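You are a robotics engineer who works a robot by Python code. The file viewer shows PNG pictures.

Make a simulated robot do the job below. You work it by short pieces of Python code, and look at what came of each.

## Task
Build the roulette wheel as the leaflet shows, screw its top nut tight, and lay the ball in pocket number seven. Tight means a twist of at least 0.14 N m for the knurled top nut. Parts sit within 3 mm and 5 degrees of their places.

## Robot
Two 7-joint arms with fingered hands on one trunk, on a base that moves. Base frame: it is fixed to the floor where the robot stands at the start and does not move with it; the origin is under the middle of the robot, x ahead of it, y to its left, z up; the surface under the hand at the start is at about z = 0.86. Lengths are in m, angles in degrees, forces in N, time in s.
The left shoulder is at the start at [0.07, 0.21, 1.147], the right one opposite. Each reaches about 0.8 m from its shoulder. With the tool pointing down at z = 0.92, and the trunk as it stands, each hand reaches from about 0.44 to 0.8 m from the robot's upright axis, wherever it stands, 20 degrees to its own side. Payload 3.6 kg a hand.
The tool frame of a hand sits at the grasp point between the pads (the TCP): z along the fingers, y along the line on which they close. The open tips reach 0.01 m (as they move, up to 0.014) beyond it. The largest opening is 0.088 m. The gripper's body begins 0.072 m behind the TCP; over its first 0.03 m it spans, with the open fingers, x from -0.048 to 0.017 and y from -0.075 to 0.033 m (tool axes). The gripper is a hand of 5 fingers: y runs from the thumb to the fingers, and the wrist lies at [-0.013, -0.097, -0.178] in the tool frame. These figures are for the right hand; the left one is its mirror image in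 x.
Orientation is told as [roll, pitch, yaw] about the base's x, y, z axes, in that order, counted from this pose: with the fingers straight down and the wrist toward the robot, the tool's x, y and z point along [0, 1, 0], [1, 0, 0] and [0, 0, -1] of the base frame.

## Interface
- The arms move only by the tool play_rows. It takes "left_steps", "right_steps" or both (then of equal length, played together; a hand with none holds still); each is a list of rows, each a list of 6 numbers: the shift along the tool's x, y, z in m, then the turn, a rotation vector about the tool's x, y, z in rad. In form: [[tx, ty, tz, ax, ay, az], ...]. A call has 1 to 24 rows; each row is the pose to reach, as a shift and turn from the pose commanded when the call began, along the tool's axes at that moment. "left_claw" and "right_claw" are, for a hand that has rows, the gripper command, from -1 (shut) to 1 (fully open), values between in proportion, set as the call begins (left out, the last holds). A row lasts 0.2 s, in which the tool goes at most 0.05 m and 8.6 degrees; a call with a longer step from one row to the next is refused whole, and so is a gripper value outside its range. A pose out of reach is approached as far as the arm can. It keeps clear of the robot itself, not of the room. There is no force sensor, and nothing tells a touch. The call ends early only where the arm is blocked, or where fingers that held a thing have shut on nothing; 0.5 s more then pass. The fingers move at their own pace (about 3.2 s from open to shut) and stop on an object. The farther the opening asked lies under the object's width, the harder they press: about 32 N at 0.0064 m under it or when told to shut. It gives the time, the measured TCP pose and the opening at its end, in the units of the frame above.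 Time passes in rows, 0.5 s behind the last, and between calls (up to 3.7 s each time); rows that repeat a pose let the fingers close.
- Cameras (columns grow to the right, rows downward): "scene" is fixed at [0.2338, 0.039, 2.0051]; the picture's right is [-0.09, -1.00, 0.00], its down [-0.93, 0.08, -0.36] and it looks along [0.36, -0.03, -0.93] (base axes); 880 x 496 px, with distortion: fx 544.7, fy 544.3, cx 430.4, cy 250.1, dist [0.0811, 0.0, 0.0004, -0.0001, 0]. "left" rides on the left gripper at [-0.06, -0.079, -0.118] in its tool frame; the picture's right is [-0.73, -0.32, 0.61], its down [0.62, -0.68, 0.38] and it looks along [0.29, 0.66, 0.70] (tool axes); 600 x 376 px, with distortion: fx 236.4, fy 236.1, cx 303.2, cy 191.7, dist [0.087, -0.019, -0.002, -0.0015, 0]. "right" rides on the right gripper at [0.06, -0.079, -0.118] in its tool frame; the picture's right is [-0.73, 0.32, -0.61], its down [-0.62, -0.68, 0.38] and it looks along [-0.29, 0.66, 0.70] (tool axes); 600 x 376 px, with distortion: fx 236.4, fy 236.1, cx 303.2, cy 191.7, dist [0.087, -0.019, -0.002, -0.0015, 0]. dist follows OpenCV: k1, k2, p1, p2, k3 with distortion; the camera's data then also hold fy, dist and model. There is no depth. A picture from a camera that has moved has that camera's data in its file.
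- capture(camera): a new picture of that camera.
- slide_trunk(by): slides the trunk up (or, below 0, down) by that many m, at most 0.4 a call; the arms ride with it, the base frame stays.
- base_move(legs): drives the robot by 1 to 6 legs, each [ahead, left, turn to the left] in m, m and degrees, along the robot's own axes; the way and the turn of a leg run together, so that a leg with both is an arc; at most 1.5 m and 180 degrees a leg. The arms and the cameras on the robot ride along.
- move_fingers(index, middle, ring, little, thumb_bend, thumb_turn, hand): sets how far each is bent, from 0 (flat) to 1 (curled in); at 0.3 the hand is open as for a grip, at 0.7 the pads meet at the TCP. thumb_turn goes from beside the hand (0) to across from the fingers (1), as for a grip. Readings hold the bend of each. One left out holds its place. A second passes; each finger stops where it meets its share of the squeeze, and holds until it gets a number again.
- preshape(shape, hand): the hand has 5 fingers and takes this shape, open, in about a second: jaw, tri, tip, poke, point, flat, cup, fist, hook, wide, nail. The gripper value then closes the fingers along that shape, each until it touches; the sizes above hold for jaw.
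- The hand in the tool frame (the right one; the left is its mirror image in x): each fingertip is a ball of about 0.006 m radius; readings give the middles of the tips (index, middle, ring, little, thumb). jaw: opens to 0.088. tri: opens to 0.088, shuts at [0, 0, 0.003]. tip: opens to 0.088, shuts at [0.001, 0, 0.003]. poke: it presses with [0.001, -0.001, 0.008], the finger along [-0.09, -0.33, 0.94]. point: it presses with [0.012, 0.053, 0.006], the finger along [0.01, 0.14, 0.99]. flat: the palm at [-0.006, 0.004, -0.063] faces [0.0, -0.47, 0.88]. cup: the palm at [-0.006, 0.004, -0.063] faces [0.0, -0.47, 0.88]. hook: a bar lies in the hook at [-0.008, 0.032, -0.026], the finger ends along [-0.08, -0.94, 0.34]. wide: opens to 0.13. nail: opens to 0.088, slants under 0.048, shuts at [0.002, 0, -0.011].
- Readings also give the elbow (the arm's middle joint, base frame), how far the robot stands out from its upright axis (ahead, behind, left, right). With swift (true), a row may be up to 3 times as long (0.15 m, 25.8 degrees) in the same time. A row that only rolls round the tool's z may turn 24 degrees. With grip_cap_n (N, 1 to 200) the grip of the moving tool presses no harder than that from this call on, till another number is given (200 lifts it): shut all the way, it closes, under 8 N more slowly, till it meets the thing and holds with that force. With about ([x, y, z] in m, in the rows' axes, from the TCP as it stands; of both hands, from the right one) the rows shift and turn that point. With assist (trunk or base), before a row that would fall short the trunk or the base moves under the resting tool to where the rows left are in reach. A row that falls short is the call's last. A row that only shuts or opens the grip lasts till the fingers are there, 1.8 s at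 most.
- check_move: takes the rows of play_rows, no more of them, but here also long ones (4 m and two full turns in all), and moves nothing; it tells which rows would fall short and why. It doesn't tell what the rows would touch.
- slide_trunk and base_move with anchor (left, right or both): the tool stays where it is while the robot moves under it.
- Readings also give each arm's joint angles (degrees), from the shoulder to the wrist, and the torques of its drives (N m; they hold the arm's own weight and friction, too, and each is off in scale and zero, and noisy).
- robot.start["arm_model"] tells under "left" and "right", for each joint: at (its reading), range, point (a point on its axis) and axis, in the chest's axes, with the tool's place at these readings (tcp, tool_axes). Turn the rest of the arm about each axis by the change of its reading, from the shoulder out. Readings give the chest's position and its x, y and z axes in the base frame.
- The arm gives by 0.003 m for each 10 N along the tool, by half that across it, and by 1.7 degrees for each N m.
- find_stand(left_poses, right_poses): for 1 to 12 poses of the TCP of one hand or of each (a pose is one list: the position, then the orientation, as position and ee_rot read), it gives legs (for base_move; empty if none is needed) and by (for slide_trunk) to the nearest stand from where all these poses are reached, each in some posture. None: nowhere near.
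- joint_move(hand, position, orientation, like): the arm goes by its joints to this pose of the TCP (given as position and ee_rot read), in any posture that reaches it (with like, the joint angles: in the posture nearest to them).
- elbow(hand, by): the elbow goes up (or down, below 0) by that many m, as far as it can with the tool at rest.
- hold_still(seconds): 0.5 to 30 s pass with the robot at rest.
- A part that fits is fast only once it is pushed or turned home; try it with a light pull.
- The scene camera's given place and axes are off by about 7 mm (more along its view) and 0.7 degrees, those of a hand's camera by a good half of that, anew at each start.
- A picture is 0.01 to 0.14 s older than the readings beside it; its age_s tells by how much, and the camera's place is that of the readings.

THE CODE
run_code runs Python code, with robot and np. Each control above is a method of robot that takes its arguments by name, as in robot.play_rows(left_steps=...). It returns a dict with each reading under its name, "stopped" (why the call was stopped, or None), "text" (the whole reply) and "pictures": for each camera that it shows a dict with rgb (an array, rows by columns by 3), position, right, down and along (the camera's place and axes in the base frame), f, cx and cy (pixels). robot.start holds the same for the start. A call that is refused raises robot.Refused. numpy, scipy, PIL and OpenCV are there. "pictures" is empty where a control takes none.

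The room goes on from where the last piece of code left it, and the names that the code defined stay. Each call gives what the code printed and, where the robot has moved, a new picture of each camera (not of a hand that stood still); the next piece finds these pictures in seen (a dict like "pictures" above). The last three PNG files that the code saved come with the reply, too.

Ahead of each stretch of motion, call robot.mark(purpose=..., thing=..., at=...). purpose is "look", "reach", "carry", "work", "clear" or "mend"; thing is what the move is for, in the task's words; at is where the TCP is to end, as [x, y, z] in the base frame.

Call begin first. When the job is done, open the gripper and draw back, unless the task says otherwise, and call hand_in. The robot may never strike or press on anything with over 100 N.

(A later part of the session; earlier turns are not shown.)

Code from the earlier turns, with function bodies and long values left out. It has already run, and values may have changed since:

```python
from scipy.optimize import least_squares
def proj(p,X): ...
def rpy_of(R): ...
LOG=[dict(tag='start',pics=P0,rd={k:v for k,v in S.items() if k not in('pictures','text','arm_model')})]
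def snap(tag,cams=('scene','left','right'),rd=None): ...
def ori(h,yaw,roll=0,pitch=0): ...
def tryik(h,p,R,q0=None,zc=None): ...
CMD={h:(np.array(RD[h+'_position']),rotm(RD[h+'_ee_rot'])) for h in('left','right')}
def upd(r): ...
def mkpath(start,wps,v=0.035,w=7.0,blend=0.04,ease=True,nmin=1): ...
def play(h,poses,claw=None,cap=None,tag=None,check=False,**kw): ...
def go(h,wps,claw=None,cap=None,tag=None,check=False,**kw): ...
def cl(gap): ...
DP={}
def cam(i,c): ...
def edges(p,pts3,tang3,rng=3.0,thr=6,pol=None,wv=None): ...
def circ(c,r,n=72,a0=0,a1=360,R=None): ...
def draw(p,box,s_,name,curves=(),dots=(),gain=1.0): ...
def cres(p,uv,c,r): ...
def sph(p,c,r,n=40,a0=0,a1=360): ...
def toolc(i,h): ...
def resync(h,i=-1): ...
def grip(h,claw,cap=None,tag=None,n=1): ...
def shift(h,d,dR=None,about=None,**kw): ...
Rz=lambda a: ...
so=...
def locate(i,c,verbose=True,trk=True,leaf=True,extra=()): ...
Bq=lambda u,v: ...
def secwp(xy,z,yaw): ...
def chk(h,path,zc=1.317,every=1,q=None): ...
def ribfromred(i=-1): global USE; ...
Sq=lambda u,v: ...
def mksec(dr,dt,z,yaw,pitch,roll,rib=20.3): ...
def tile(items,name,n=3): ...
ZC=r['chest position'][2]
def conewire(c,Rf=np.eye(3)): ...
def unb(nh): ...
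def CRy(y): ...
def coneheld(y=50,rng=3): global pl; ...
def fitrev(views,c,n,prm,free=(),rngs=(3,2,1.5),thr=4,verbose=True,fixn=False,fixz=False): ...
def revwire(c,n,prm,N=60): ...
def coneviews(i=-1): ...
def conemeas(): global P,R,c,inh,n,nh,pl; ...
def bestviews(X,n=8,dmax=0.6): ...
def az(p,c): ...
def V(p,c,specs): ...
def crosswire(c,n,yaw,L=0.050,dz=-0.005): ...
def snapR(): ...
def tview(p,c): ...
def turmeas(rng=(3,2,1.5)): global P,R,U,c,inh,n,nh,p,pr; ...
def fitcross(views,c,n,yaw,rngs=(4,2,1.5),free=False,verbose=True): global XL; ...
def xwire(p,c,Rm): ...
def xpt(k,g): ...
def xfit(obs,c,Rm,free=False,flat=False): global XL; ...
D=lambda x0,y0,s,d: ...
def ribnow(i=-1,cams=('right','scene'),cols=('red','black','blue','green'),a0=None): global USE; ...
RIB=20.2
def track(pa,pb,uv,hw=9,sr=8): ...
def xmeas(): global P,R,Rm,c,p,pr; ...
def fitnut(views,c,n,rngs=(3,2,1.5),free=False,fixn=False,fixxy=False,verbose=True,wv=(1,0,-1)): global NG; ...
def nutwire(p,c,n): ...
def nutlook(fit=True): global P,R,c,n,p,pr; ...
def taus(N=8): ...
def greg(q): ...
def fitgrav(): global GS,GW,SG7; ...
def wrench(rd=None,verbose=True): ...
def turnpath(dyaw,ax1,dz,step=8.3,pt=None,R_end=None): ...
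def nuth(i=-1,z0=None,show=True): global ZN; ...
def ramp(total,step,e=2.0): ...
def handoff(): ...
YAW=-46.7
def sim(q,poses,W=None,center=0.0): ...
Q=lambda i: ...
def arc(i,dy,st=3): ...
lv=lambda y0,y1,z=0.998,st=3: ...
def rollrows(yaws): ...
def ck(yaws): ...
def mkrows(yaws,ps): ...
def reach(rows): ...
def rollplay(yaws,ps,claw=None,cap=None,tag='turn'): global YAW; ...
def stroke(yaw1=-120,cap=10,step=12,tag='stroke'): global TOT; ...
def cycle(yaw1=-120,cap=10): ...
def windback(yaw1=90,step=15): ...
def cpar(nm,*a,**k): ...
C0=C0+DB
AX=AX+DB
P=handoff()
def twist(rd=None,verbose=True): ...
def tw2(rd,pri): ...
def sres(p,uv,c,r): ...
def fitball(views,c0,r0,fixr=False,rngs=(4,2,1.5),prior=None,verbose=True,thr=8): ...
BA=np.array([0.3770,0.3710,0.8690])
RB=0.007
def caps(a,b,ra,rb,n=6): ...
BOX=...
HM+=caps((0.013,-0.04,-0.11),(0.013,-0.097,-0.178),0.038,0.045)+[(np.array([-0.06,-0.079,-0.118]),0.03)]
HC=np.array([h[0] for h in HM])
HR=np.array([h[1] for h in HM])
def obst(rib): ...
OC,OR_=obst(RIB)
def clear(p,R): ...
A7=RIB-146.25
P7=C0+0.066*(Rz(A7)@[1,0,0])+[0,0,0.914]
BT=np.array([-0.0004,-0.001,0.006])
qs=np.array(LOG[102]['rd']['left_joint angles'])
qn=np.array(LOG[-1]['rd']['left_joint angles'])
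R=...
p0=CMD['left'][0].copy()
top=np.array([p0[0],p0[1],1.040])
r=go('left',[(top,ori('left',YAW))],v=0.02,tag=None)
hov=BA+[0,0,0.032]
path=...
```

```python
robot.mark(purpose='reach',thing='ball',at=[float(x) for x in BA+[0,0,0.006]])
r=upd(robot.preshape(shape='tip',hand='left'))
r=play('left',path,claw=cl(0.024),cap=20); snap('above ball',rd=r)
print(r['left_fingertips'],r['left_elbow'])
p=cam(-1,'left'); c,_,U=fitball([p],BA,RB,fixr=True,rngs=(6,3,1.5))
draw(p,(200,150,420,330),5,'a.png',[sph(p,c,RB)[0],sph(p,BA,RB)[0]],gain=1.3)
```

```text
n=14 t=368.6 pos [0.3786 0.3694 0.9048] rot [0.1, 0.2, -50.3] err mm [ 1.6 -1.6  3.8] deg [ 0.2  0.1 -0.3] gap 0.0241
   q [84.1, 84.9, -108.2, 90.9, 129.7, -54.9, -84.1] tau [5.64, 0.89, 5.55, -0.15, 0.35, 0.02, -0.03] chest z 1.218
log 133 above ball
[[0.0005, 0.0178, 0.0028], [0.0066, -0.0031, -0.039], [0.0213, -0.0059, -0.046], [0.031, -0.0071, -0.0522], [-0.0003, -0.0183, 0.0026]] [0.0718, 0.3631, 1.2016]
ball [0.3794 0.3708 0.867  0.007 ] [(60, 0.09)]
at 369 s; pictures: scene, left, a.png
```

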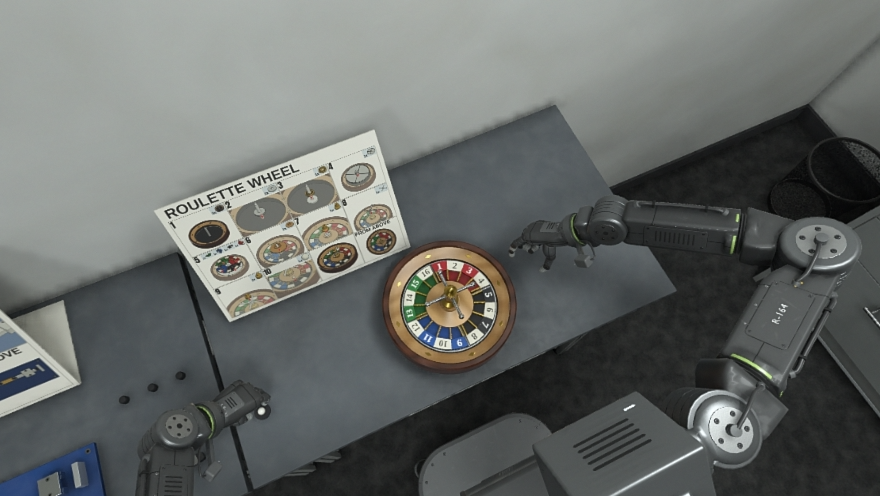

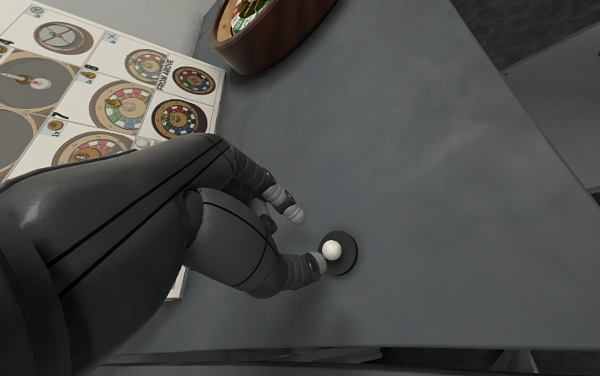

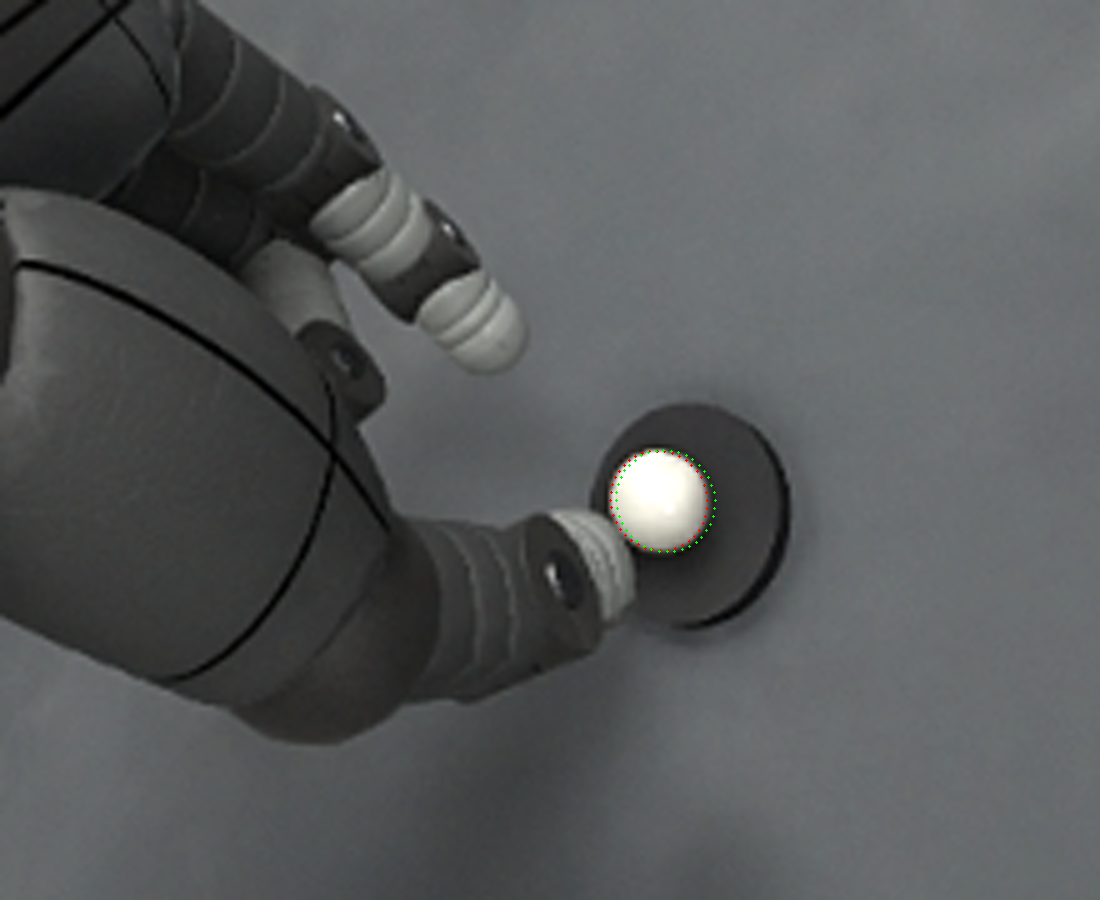

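```python
print([k for k in DP if k[0] in (99,100,101,102,76,77,78)])
snap('above ball b'); locate(-1,'left'); locate(-2,'left')
for i in (99,100,101,102):
    if (i,'left') not in DP: locate(i,'left',trk=False)
V_=[cam(i,'left') for i in (99,100,101,102,-1,-2)]
c,r_,U=fitball(V_,BA,RB); c2,_,_=fitball(V_[-2:],BA,RB,fixr=True); c3,_,_=fitball(V_[:4],BA,RB,fixr=True)
for i in (-2,-1):
    P,R=toolc(i,'left'); print('TCP',np.round(P,4),LOG[i]['rd']['left_position'],np.round(rpy_of(R),2),'ball in tool',np.round((c-P)@R*1000,1),np.round((c2-P)@R*1000,1))
# holder top
from scipy.optimize import least_squares
x=np.r_[c[:2],0.8635,0.016]
for rg in (2,1.2):
    UU=[]
    for p in V_:
        a=az(p,c); pts,tn=circ(x[:3],x[3],80,a+100,a+260); ok=np.linalg.norm(proj(p,pts)-proj(p,c),axis=1)>1.0*np.linalg.norm(proj(p,sph(p,c,RB)[0])-proj(p,c),axis=1).max()+3
        u1=edges(p,pts[ok],tn[ok],rng=rg,thr=4)[0]; u2=edges(p,*circ(x[:3],x[3],40,a-50,a+50),rng=rg,thr=3,pol=None)[0] if p is not V_[-1] and p is not V_[-2] else np.zeros((0,2)); UU.append(np.r_[u1,u2])
    so=least_squares(lambda y:np.concatenate([cres(p,u,y[:3],y[3]) for p,u in zip(V_,UU) if len(u)]),x,loss='cauchy',f_scale=0.3,x_scale=1e-3); x=so.x
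print('holder',np.round(x,4),np.median(np.abs(so.fun)))
p=cam(-1,'left'); P,R=toolc(-1,'left'); ft=np.array(LOG[-1]['rd']['left_fingertips'])
draw(p,(270,190,370,290),10,'a.png',[sph(p,c,RB)[0],sph(p,P+R@ft[0],0.006)[0],sph(p,P+R@ft[4],0.006)[0],circ(x[:3],x[3])[0]],gain=1.3)
for i in range(len(LOG)):
    r_=LOG[i]['rd']
    if r_.get('left_shape')=='tip' and r_['left_finger_gap']<0.03 and 'left' in LOG[i]['pics']: print(i,LOG[i]['tag'],r_['left_finger_gap'],np.round(np.array(r_['left_fingertips'])[[0,4]]*1000,1).tolist(),r_['left_position'][2])
```

```text
[(76, 'right'), (76, 'left'), (77, 'right'), (77, 'left'), (78, 'right'), (78, 'left'), (99, 'right'), (99, 'left'), (100, 'left'), (101, 'left'), (102, 'left')]
log 134 above ball b
locate left 30 44 [ 0.88  0.49 -0.97] [0.058 0.011 0.028] res 0.07
locate left 30 44 [ 0.88  0.5  -0.95] [0.059 0.01  0.028] res 0.09
ball [0.3771 0.3715 0.8687 0.007 ] [(60, 0.08), (53, 0.09), (55, 0.11), (60, 0.08), (60, 0.08), (60, 0.08)]
ball [0.3781 0.3712 0.867  0.007 ] [(60, 0.09), (60, 0.09)]
ball [0.377  0.3711 0.8689 0.007 ] [(60, 0.06), (53, 0.09), (54, 0.09), (60, 0.07)]
TCP [0.3769 0.3706 0.9036] [0.3786, 0.3694, 0.9048] [  0.15   0.24 -50.27] ball in tool [ 0.6 -0.4 34.9] [ 1.2  0.5 36.6]
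Traceback (most recent call last):
  File "code177", line 8, in <module>
    P,R=toolc(i,'left'); print('TCP',np.round(P,4),LOG[i]['rd']['left_position'],np.round(rpy_of(R),2),'ball in tool',np.round((c-P)@R*1000,1),np.round((c2-P)@R*1000,1))
                                                   ~~~~~~~~~~~~^^^^^^^^^^^^^^^^^
KeyError: 'left_position'
at 369 s; pictures: none, as the robot has not moved
```

```python
LOG[-1]['rd']=dict(LOG[-2]['rd'])
x=np.r_[c[:2],0.8635,0.016]
for rg in (2,1.2):
    UU=[]
    for k_,p in enumerate(V_):
        a=az(p,c); pts,tn=circ(x[:3],x[3],80,a+100,a+260); ok=np.linalg.norm(proj(p,pts)-proj(p,c),axis=1)>1.0*np.linalg.norm(proj(p,sph(p,c,RB)[0])-proj(p,c),axis=1).max()+3
        u1=edges(p,pts[ok],tn[ok],rng=rg,thr=4)[0] if ok.sum()>1 else np.zeros((0,2)); u2=edges(p,*circ(x[:3],x[3],40,a-50,a+50),rng=1.2,thr=3,pol=None)[0] if k_<4 else np.zeros((0,2)); UU.append(np.r_[u1,u2])
    so=least_squares(lambda y:np.concatenate([cres(p,u,y[:3],y[3]) for p,u in zip(V_,UU) if len(u)]),x,loss='cauchy',f_scale=0.3,x_scale=1e-3); x=so.x
print('holder',np.round(x,4),np.median(np.abs(so.fun))); HOLD=x.copy()
p=cam(-1,'left'); P,R=toolc(-1,'left'); ft=np.array(LOG[-1]['rd']['left_fingertips'])
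draw(p,(270,190,370,290),10,'a.png',[sph(p,c,RB)[0],sph(p,P+R@ft[0],0.006)[0],sph(p,P+R@ft[4],0.006)[0],circ(x[:3],x[3])[0]],gain=1.3)
for i in range(len(LOG)):
    r_=LOG[i]['rd']
    if r_.get('left_shape') in('tip','nail') and r_['left_finger_gap']<0.03 and 'left' in LOG[i]['pics']: print(i,LOG[i]['tag'],r_['left_shape'],r_['left_finger_gap'],np.round(np.array(r_['left_fingertips'])[[0,4]]*1000,1).tolist(),r_['left_position'][2])
```

```text
holder [0.377  0.3715 0.8631 0.016 ] 0.08572086019422227
21 bearing gripped tip 0.0296 [[0.2, 13.5, 2.4], [-0.8, -31.5, 1.5]] 0.8718
22 bearing lifted tip 0.0282 [[0.0, 15.0, 4.1], [-0.3, -29.6, 2.8]] 0.8886
23 bearing over spindle tip 0.0288 [[0.0, 15.5, 3.8], [-1.3, -28.4, 2.0]] 1.0067
24 bearing on tip tip 0.0288 [[0.0, 15.5, 3.8], [-1.3, -28.4, 2.0]] 0.9928
25 bearing shoulder tip 0.0288 [[0.0, 15.5, 3.8], [-1.3, -28.4, 2.0]] 0.9847
26 bearing bottom tip 0.0288 [[0.0, 15.5, 3.8], [-1.3, -28.4, 2.0]] 0.8925
84 turret gripped tip 0.0169 [[-1.3, 12.3, 2.7], [0.3, -15.0, 1.5]] 0.8896
85 turret lifted tip 0.0161 [[-0.5, 12.8, 3.2], [-0.6, -14.8, 1.3]] 0.9103
86 turret over spindle tip 0.0158 [[-0.5, 12.8, 3.2], [-0.6, -14.8, 1.3]] 1.0289
87 turret on tip tip 0.0158 [[-0.5, 12.8, 3.2], [-0.6, -14.8, 1.3]] 1.0225
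88 turret shoulder tip 0.0158 [[-0.5, 12.8, 3.2], [-0.6, -14.8, 1.3]] 1.0036
89 turret down tip 0.0157 [[0.4, 11.9, 3.5], [-0.3, -14.7, 2.0]] 0.9626
93 cross gripped tip 0.0198 [[-0.6, 15.9, 2.9], [-0.3, -16.5, 2.4]] 0.8734
94 cross lifted tip 0.0197 [[-0.6, 15.9, 2.9], [-0.3, -16.5, 2.4]] 0.8918
95 cross over spindle tip 0.0197 [[-0.6, 15.9, 2.9], [-0.3, -16.5, 2.4]] 1.0097
96 cross on thread tip 0.0197 [[-0.6, 15.9, 2.9], [-0.3, -16.5, 2.4]] 0.994
97 cross down tip 0.0196 [[-0.6, 15.9, 2.9], [-0.6, -16.9, 3.2]] 0.9799
133 above ball tip 0.0241 [[0.5, 17.8, 2.8], [-0.3, -18.3, 2.6]] 0.9048
134 above ball b tip 0.0241 [[0.5, 17.8, 2.8], [-0.3, -18.3, 2.6]] 0.9048
at 369 s; pictures: a.png
```

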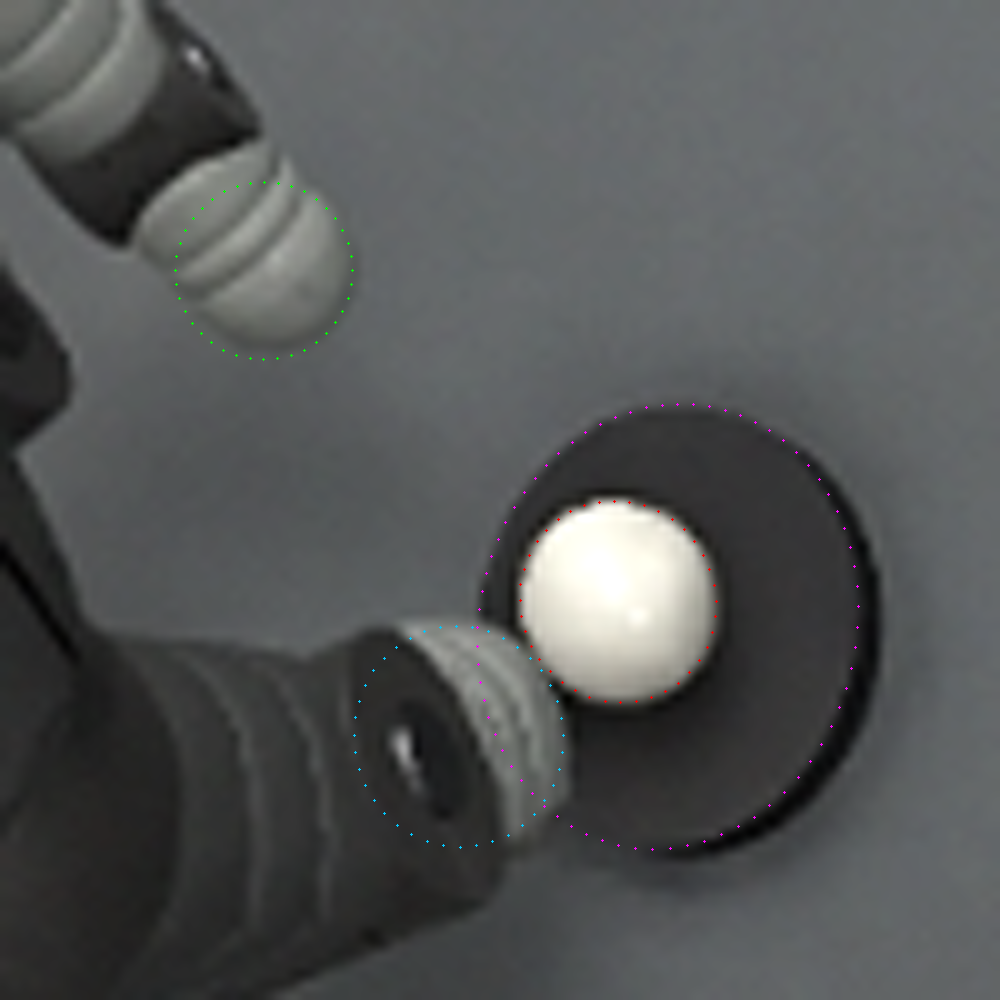

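```python
BA=c.copy(); BT=np.array([-0.0004,-0.0006,0.0056]); RG=ori('left',-50); PG=BA-RG@BT; print(PG)
resync('left')
r=go('left',[(PG+[0,0,0.0005],RG)],v=0.010); snap('round ball',rd=r)
def ballnow(i=-1,loc=True,c0=None,prior=(0.003,0.003,0.0003),name='a.png'):
    if loc: locate(i,'left',verbose=False)
    p=cam(i,'left'); P,R=toolc(i,'left'); c0=BA if c0 is None else c0
    c,_,U=fitball([p],c0,RB,fixr=True,rngs=(4,2,1.5),prior=prior); ft=np.array(LOG[i]['rd']['left_fingertips'])
    print('TCP',np.round(P,4),'ball in tool',np.round((c-P)@R*1000,1),'px',np.round(proj(p,c),2),'tips',np.round(ft[[0,4]]*1000,1).tolist())
    draw(p,(255,190,355,290),9,name,[sph(p,c,RB)[0],sph(p,P+R@ft[0],0.006)[0],sph(p,P+R@ft[4],0.006)[0],sph(p,P+R@BT,RB)[0]],gain=1.3)
    return c,P,R
c,P,R=ballnow(); print('BA in tool',np.round((BA-P)@R*1000,1)); twist()
```

```text
[0.3777 0.3713 0.8743]
n=5 t=369.9 pos [0.381  0.3726 0.8734] rot [0.0, 0.1, -49.9] err mm [ 3.3  1.3 -1.4] deg [0.1 0.1 0.1] gap 0.0241
   q [79.8, 81.8, -109.1, 87.1, 133.4, -51.4, -88.8] tau [5.97, 1.94, 5.15, 0.04, 0.31, 0.02, -0.05] chest z 1.218
log 135 round ball
ball [0.377  0.3715 0.8684 0.007 ] [(60, 0.07)]
TCP [0.3797 0.3728 0.8732] ball in tool [-2.9 -0.7  4.8] px [310.53 236.56] tips [[0.5, 17.8, 2.8], [-0.3, -18.3, 2.6]]
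BA in tool [-2.9 -0.7  4.5]
tool F [0.6 0.6 0.6] M [0.036 0.002] clockwise twist -0.027 +- 0.027
at 370 s; pictures: scene, left, a.png
```

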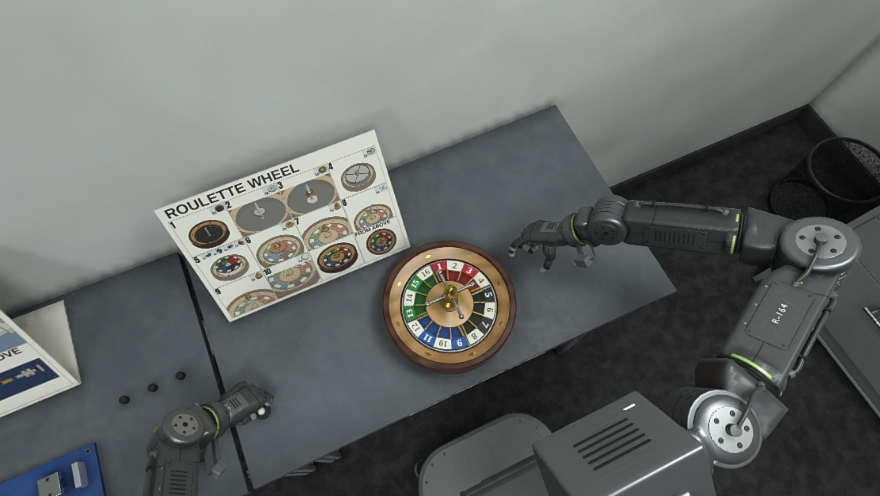

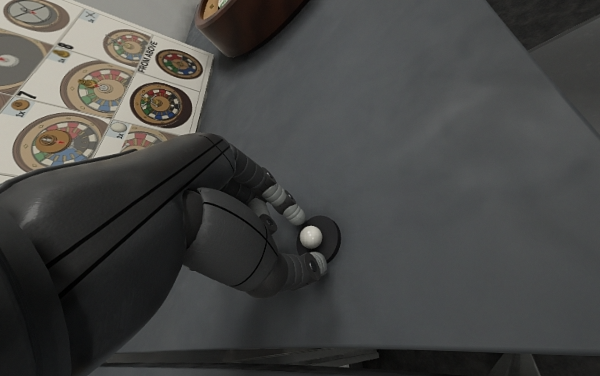

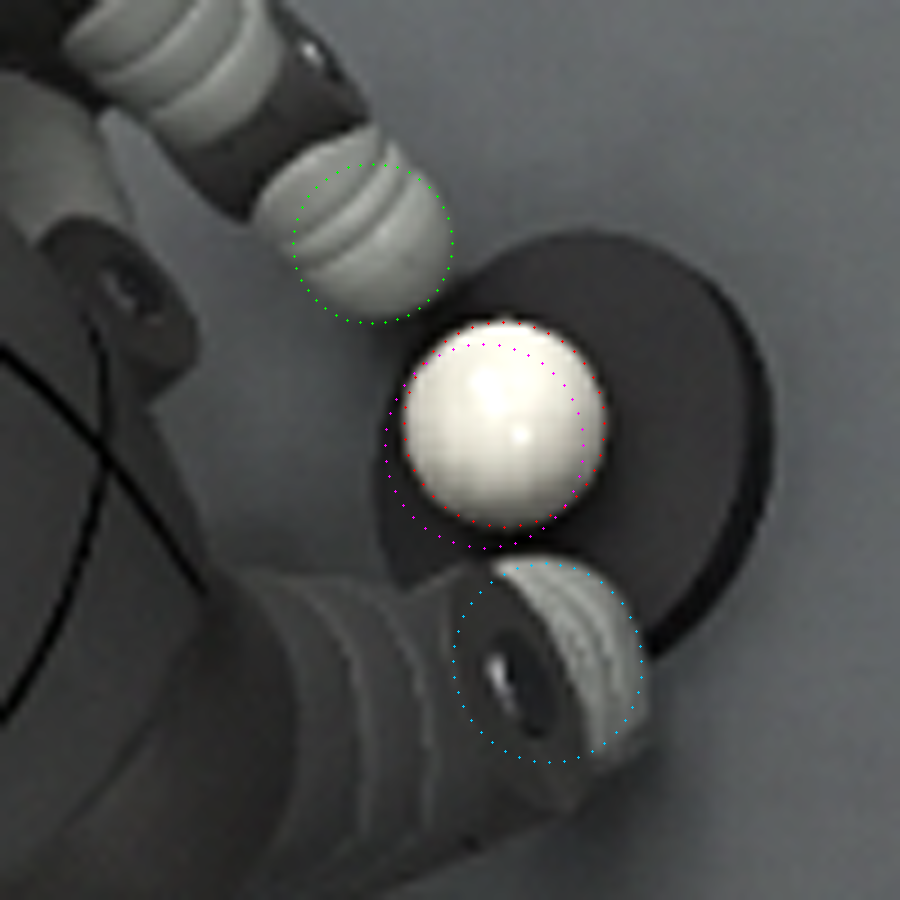

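```python
resync('left')
r=go('left',[(PG+[0,0,0.0002],RG)],v=0.002); snap('round ball 2',rd=r)
c,P,R=ballnow(); print('BA in tool',np.round((BA-P)@R*1000,1)); twist()
```

```text
n=3 t=370.7 pos [0.3779 0.3702 0.8745] rot [0.0, -0.7, -49.7] err mm [ 0.2 -1.1  0. ] deg [-0.5 -0.5  0.3] gap 0.0241
   q [79.5, 82.4, -109.0, 87.5, 134.3, -51.3, -89.5] tau [5.79, 2.32, 5.34, -0.21, 0.33, -0.18, -0.05] chest z 1.218
log 136 round ball 2
ball [0.3774 0.3716 0.8682 0.007 ] [(60, 0.1)]
TCP [0.3773 0.3712 0.8734] ball in tool [ 0.4 -0.3  5.2] px [306.83 239.17] tips [[0.5, 17.8, 2.8], [-0.3, -18.3, 2.6]]
BA in tool [ 0.  -0.4  4.7]
tool F [-0.1 -0.4 -0.9] M [-0.015 -0.   ] clockwise twist 0.002 +- 0.027
at 371 s; pictures: scene, a.png
```

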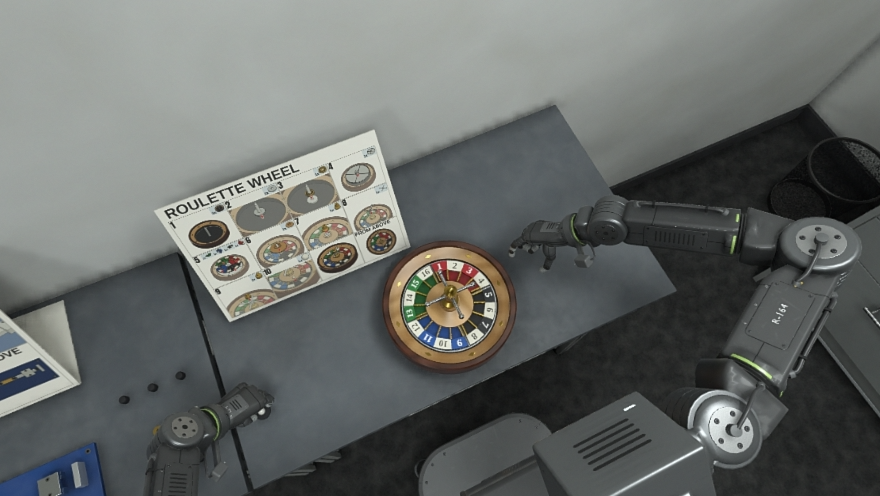

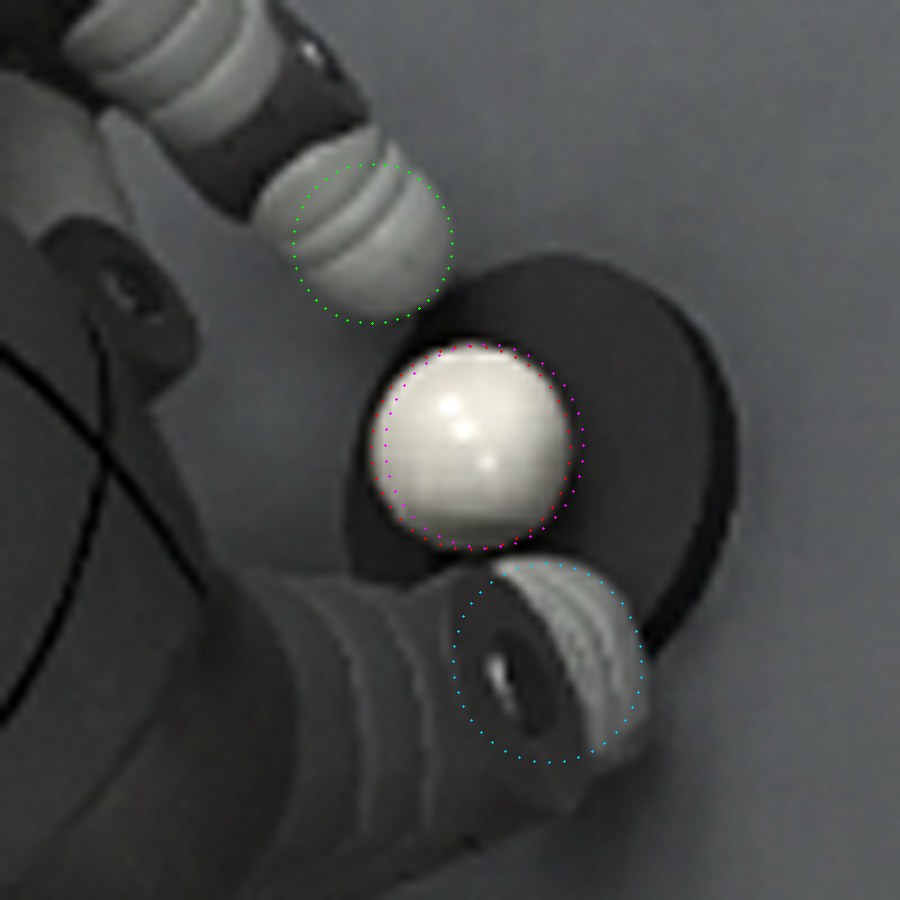

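```python
pz=CMD['left'][0]+[0,0,0.0005]
r=play('left',[(pz,RG)]*8,claw=-1,cap=4); snap('ball gripped',rd=r)
c,P,R=ballnow(prior=(0.003,0.003,0.001)); print('BA in tool',np.round((BA-P)@R*1000,1)); twist(); print(r['text'][:300])
```

```text
n=8 t=373.0 pos [0.3776 0.3702 0.8749] rot [-0.2, -0.5, -49.9] err mm [-0.1 -1.1 -0.1] deg [-0.5 -0.2  0.1] gap 0.0081
   q [79.5, 82.5, -108.9, 87.6, 134.2, -51.4, -89.5] tau [5.85, 2.15, 5.04, -0.01, 0.32, -0.13, -0.05] chest z 1.218
log 137 ball gripped
ball [0.3778 0.3717 0.8674 0.007 ] [(40, 0.12)]
TCP [0.3769 0.3712 0.8739] ball in tool [1.  0.2 6.4] px [307.1  239.53] tips [[-0.8, 10.1, 3.4], [0.9, -11.9, 3.8]]
BA in tool [ 0.3 -0.1  5.2]
tool F [0.  0.1 0.1] M [-0.     0.001] clockwise twist -0.006 +- 0.027
clock: 373.0
left_position: [0.3776, 0.3702, 0.8749]
left_ee_rot: [-0.2, -0.5, -49.9]
left_finger_gap: 0.0081
left_shape: tip
left_bend: [0.65, 0.98, 0.99, 1.0, 0.65, 1.0]
left_fingertips: [[-0.0008, 0.0101, 0.0034], [0.0073, -0.0034, -0.046], [0.0214, -0.0054, -0.052], [0.0303, -0.0059, -0.0561], [
at 373 s; pictures: scene, left, a.png
```

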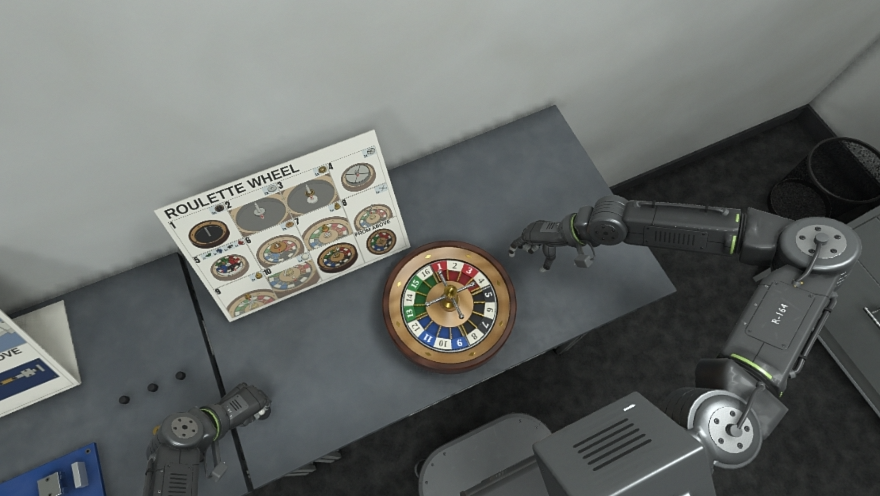

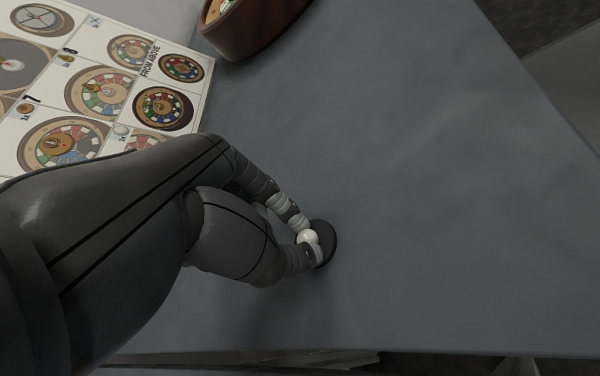

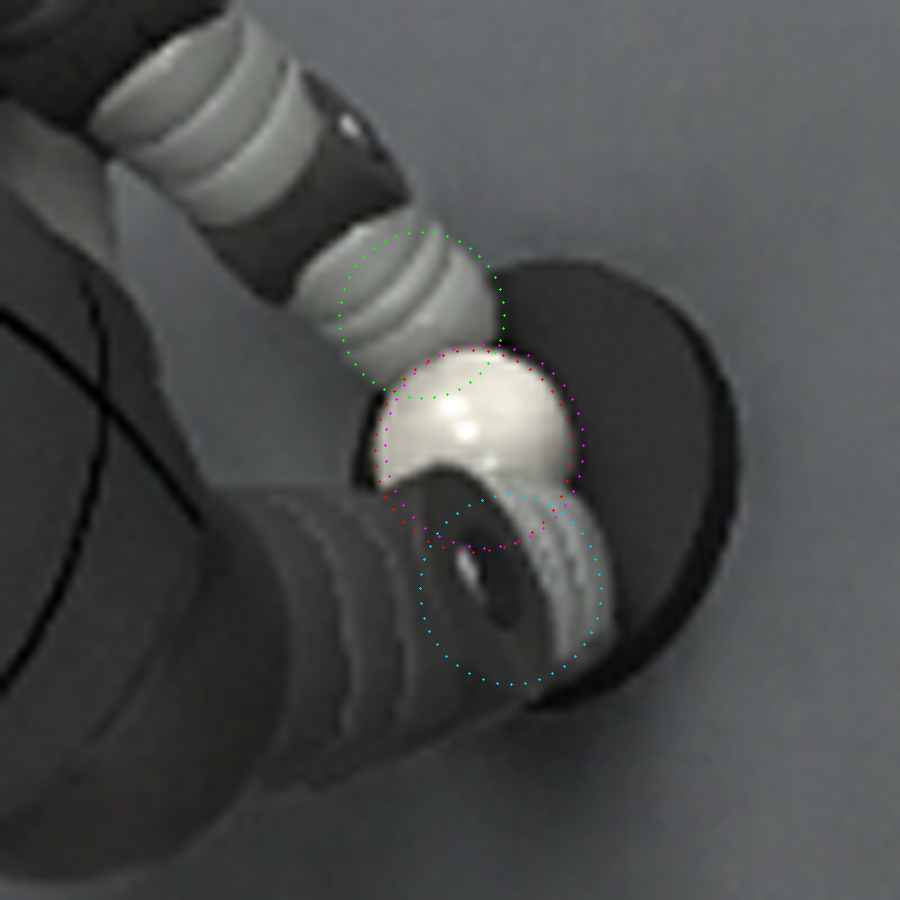

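```python
robot.mark(purpose='carry',thing='ball to pocket number seven',at=[0.5115,-0.079,0.919])
r=shift('left',[0,0,0.014],v=0.006); snap('ball lifted',rd=r)
locate(-1,'left',verbose=False); P,R=toolc(-1,'left'); BT=np.array([0.0003,-0.0001,0.0052])
c,P,R=ballnow(loc=False,c0=P+R@BT,prior=(0.001,0.001,0.001))
```

```text
n=4 t=374.3 pos [0.3778 0.3695 0.8874] rot [-0.2, -0.5, -49.9] err mm [ 0.1 -1.8 -1.6] deg [-0.5 -0.2  0.1] gap 0.0081
   q [80.7, 83.6, -107.9, 88.8, 132.7, -52.9, -87.4] tau [6.44, 1.58, 5.42, 0.21, 0.27, -0.16, -0.02] chest z 1.218
log 138 ball lifted
ball [0.377  0.3721 0.8813 0.007 ] [(37, 0.1)]
TCP [0.3769 0.3715 0.8869] ball in tool [ 0.4 -0.5  5.6] px [307.33 239.55] tips [[0.1, 9.9, 4.3], [0.9, -11.9, 3.8]]
at 374 s; pictures: scene, left, a.png
```

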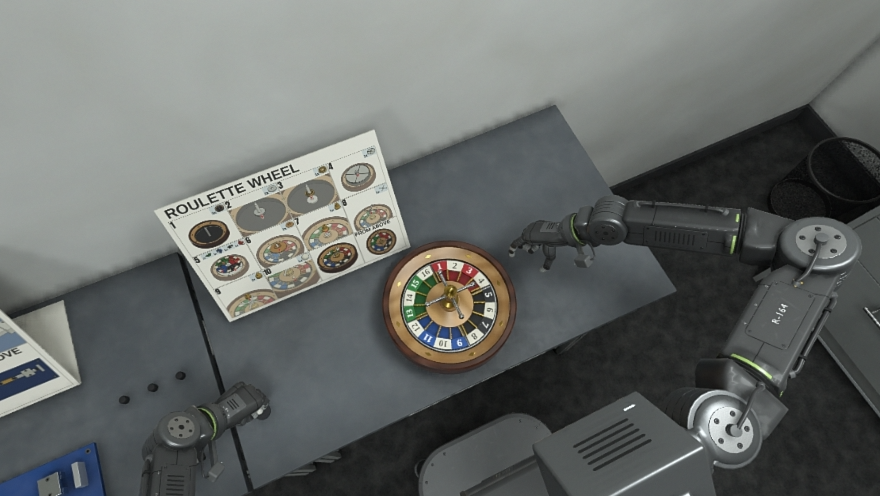

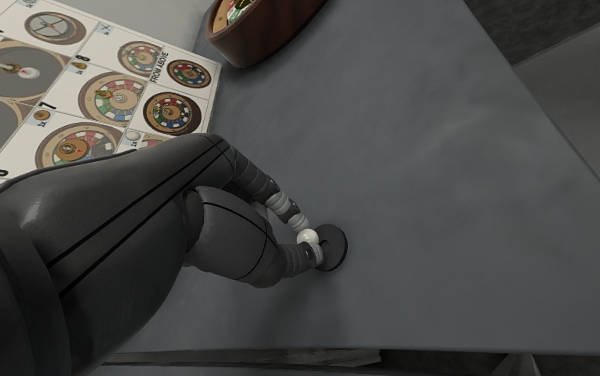

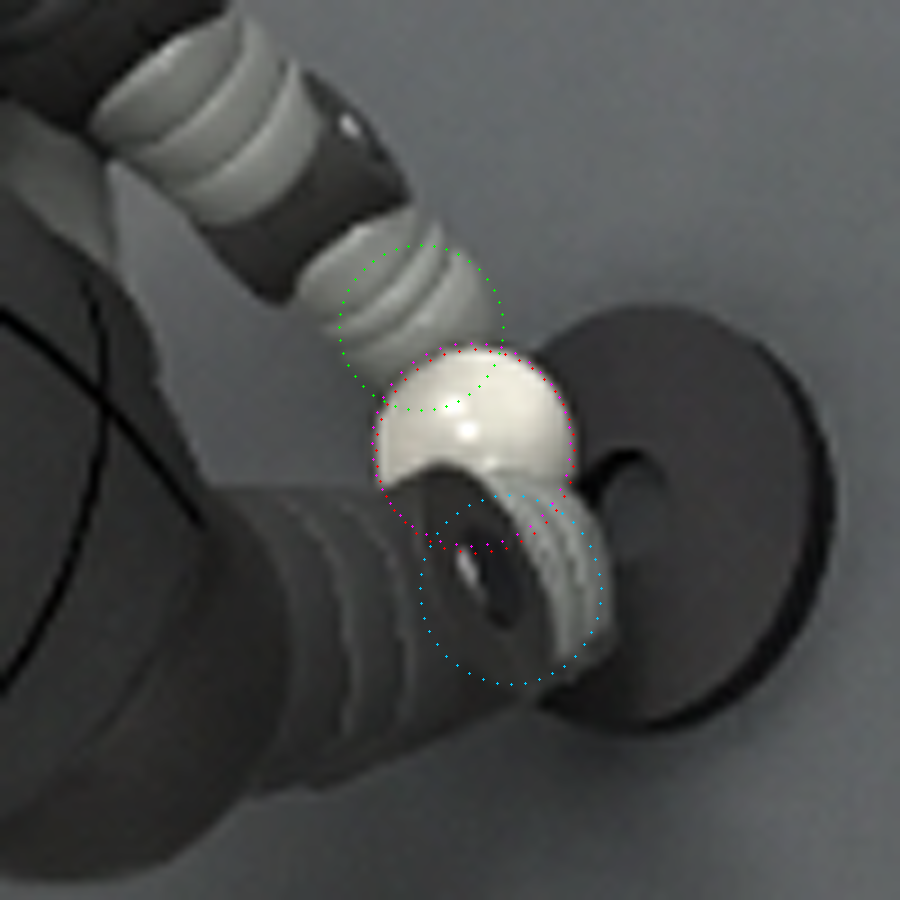

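```python
BT=np.array([0.0004,-0.0004,0.0055])
locate(-1,'right'); rb_=ribnow(); print(rb_)
RIB=rb_; A7=RIB-146.25; OC,OR_=obst(RIB)
u7=Rz(A7)@[1,0,0]; P7=C0+0.0655*u7+[0,0,0.9145]
RP=ori('left',-55,-25); PP7=P7-RP@BT; print(PP7,clear(PP7,RP))
hov7=PP7-0.020*RP[:,2]
wps=[(np.array([0.383,0.345,0.945]),ori('left',-50,-2)),(np.array([0.430,-0.02,0.972]),ori('left',-53,-22)),(np.array([0.478,-0.098,0.966]),RP),(hov7,RP)]
path=mkpath(CMD['left'],wps,v=0.03,blend=0.06); print(len(path),[round(clear(*x)*1000) for x in path])
fine=mkpath(CMD['left'],wps,v=0.005,blend=0.06); print(min(clear(*x) for x in fine))
chk('left',path,zc=ZC,every=3)
wed=[np.array([C0+r_*(Rz(A7+s*11.25)@[1,0,0])+[0,0,0.9097] for r_ in np.linspace(0.051,0.076,12) for s in(-1,1)])]
its=[]
p=cam(-1,'right'); its.append(draw(p,(60,90,200,230),5,None,wed+[sph(p,P7-[0,0,0.008],RB)[0]],gain=1.4))
p=cam(-1,'scene'); its.append(draw(p,(430,285,510,365),8.75,None,wed+[sph(p,P7-[0,0,0.008],RB)[0]],gain=1.2))
tile(its,'a.png',2)
```

```text
locate right 228 17 [ 1.66  0.41 -1.1 ] [-0.042  0.095 -0.067] res 0.12
rib by sector [19.63 19.08 19.38 20.12]
19.551073133658313
[ 0.5103 -0.0787  0.9193] 0.013631184114922604
21 [253, 246, 235, 215, 186, 161, 138, 115, 93, 75, 61, 53, 52, 55, 46, 35, 36, 34, 28, 18, 15]
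0.01478804029878871
[0.379 0.366 0.899] [  0.   0. -50.] [78, 85, -102, 91, 129, -54, -84] 0.0 spindle top in tool [-0.118  0.41  -0.093]
[0.386 0.319 0.944] [  4.  -0. -50.] [75, 90, -93, 107, 119, -51, -70] 0.0 spindle top in tool [-0.089  0.37  -0.053]
[0.398 0.228 0.954] [  8.  -0. -51.] [71, 89, -89, 126, 99, -42, -46] 0.0 spindle top in tool [-0.034  0.293 -0.043]
[0.409 0.142 0.96 ] [ 13.  -0. -52.] [68, 81, -86, 139, 69, -42, -13] 0.0 spindle top in tool [ 0.015  0.219 -0.029]
[0.417 0.084 0.964] [ 16.  -0. -52.] [67, 70, -86, 144, 52, -50, 5] 0.0054 spindle top in tool [ 0.046  0.169 -0.015]
[0.42  0.056 0.966] [ 18.  -0. -52.] [72, 63, -92, 144, 46, -53, 13] 0.0133 spindle top in tool [ 0.06   0.144 -0.007]
[0.424 0.026 0.969] [ 19.  -0. -53.] [77, 54, -98, 144, 40, -57, 22] 0.0175 spindle top in tool [0.074 0.117 0.001]
[ 0.431 -0.004  0.97 ] [ 21.  -0. -53.] [82, 45, -103, 144, 35, -62, 32] 0.0151 spindle top in tool [0.086 0.089 0.009]
[ 0.44  -0.031  0.97 ] [ 22.  -0. -53.] [86, 37, -107, 144, 31, -66, 41] 0.0061 spindle top in tool [0.095 0.062 0.015]
[ 0.485 -0.092  0.957] [ 25.   0. -55.] [87, 21, -109, 133, 30, -67, 46] 0.0 spindle top in tool [ 0.099 -0.017  0.008]
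[ 0.503 -0.084  0.937] [ 25.   0. -55.] [84, 22, -109, 128, 28, -63, 42] 0.0 spindle top in tool [ 0.09  -0.021 -0.018]
left hand would fall short: row 12, 13, 14, 15, 16, 17, 18 (row 12: joint 4 at its end (1 is at the shoulder); short by 0.017 m and 1.0 degrees; another posture of the arm reaches the last pose; with assist the robot looks for a place from which the rows are in reach)
at 374 s; pictures: scene, a.png
```

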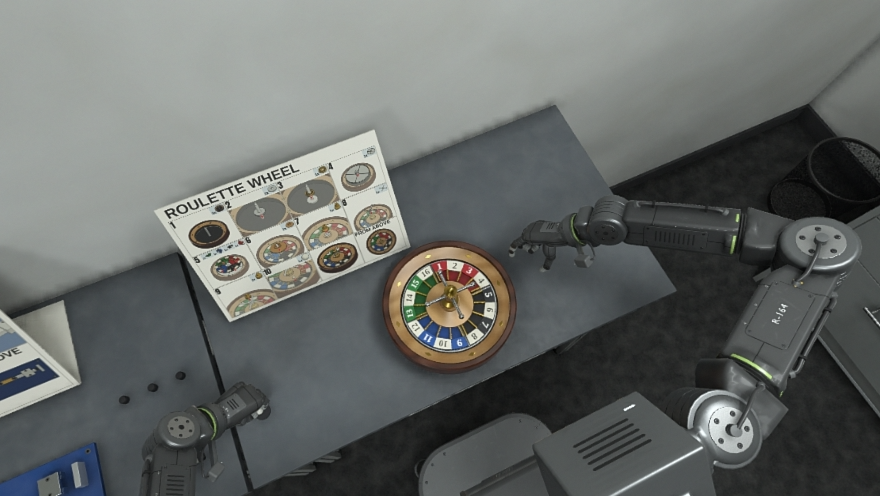

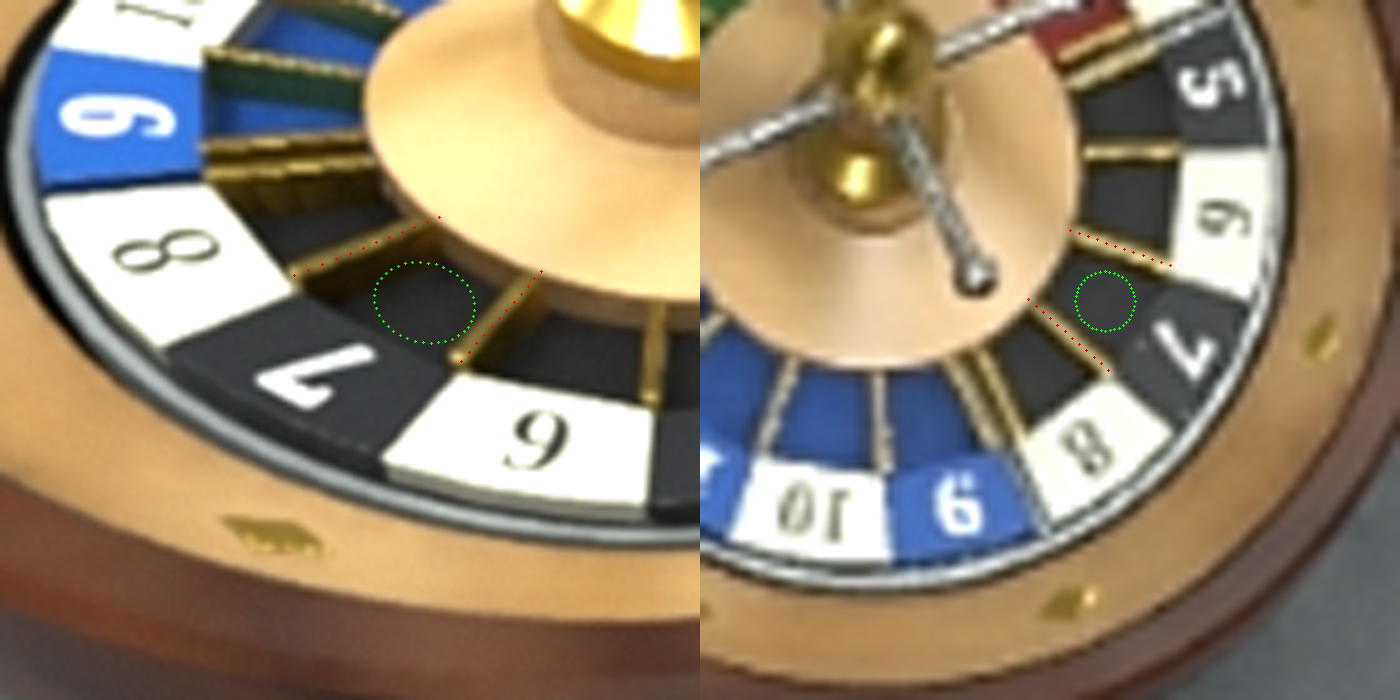

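```python
wps=[(np.array([0.388,0.345,0.940]),ori('left',-51,-1)),(np.array([0.470,0.09,0.970]),ori('left',-55,-13)),(np.array([0.464,-0.075,0.975]),ori('left',-55,-23)),(hov7-0.016*RP[:,2],RP),(hov7,RP)]
path=mkpath(CMD['left'],wps,v=0.028,blend=0.08); print(len(path),[round(clear(*x)*1000) for x in path])
fine=mkpath(CMD['left'],wps,v=0.005,blend=0.08); print(min(clear(*x) for x in fine))
chk('left',path,zc=ZC,every=2)
```

```text
22 [253, 245, 235, 217, 192, 161, 138, 115, 93, 73, 60, 53, 56, 40, 34, 24, 20, 32, 32, 25, 18, 15]
0.01478804029878871
[0.38  0.366 0.898] [  0.  -0. -50.] [77, 84, -102, 90, 130, -54, -84] 0.0 spindle top in tool [-0.118  0.41  -0.094]
[0.387 0.346 0.927] [  1.  -0. -51.] [75, 86, -95, 97, 125, -55, -77] 0.0 spindle top in tool [-0.104  0.391 -0.067]
[0.402 0.3   0.944] [  3.  -0. -52.] [73, 87, -90, 108, 117, -51, -66] 0.0 spindle top in tool [-0.08   0.347 -0.053]
[0.421 0.241 0.952] [  6.  -0. -53.] [72, 84, -88, 118, 105, -46, -51] 0.0 spindle top in tool [-0.054  0.29  -0.045]
[0.438 0.19  0.958] [  8.  -0. -53.] [71, 79, -86, 125, 92, -44, -36] 0.0 spindle top in tool [-0.031  0.24  -0.038]
[0.453 0.139 0.964] [ 11.  -0. -54.] [70, 72, -85, 130, 78, -45, -20] 0.0 spindle top in tool [-0.01  0.19 -0.03]
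[0.463 0.087 0.969] [ 13.   0. -55.] [70, 64, -84, 134, 65, -50, -5] 0.0 spindle top in tool [ 0.013  0.142 -0.021]
[0.467 0.034 0.972] [ 16.   0. -55.] [69, 54, -85, 138, 51, -57, 10] 0.0 spindle top in tool [ 0.04   0.096 -0.01 ]
[ 0.467 -0.03   0.973] [ 20.   0. -55.] [72, 40, -91, 139, 40, -66, 24] 0.0 spindle top in tool [0.075 0.044 0.007]
[ 0.474 -0.075  0.968] [ 23.   0. -55.] [79, 28, -99, 136, 33, -70, 36] 0.0 spindle top in tool [0.094 0.003 0.014]
[ 0.5   -0.086  0.946] [ 25.   0. -55.] [81, 23, -104, 130, 29, -66, 38] 0.0 spindle top in tool [ 0.09  -0.021 -0.009]
[ 0.503 -0.084  0.937] [ 25.   0. -55.] [80, 23, -105, 128, 28, -65, 38] 0.0 spindle top in tool [ 0.09  -0.021 -0.018]
every row is in reach
at 374 s; pictures: scene
```

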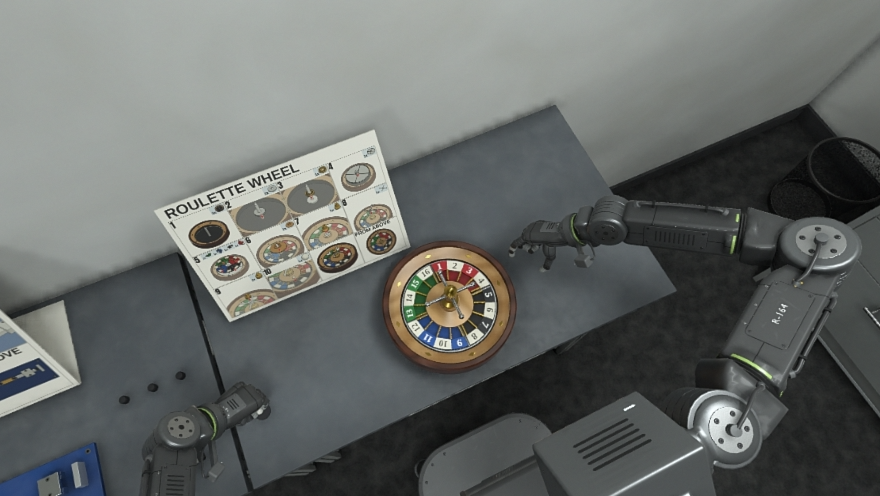

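```python
robot.mark(purpose='carry',thing='ball to pocket number seven',at=[float(x) for x in PP7])
r=play('left',path); snap('ball over pocket',rd=r)
locate(-1,'left'); locate(-1,'right'); P,R=toolc(-1,'left')
c,P,R=ballnow(loc=False,c0=P+R@BT,prior=(0.001,0.001,0.001))
print('off hover mm',np.round((P-hov7)*1000,1),np.round(rpy_of(R),1))
p=cam(-1,'right'); draw(p,(0,0,300,230),4,'b.png',wed+[sph(p,c,RB)[0]],gain=1.4)
p=cam(-1,'left'); draw(p,(200,150,400,330),5,'a.png',wed+[sph(p,c,RB)[0]],gain=1.4)
```

```text
n=22 t=379.9 pos [ 0.5039 -0.0856  0.9399] rot [24.8, -0.2, -55.0] err mm [ 0.5 -2.   2.5] deg [-0.3  0.  -0. ] gap 0.0081
   q [77.1, 24.3, -102.3, 129.1, 27.7, -66.5, 35.7] tau [9.98, 0.3, 5.23, 1.64, -0.24, 0.24, -0.05] chest z 1.2167
log 139 ball over pocket
locate left 84 0 [-0.88 -0.08  0.49] [-0.002  0.008  0.031] res 0.08
locate right 179 17 [ 0.47  1.38 -0.33] [-0.035  0.004 -0.092] res 0.13
ball [ 0.5048 -0.0828  0.9341  0.007 ] [(31, 0.11)]
TCP [ 0.5039 -0.0846  0.9382] ball in tool [-0.2 -1.   4.5] px [307.23 239.23] tips [[0.1, 9.9, 4.3], [0.9, -11.9, 3.8]]
off hover mm [ 0.5 -1.1  0.8] [ 25.   -0.3 -55. ]
at 380 s; pictures: scene, left, b.png, a.png
```

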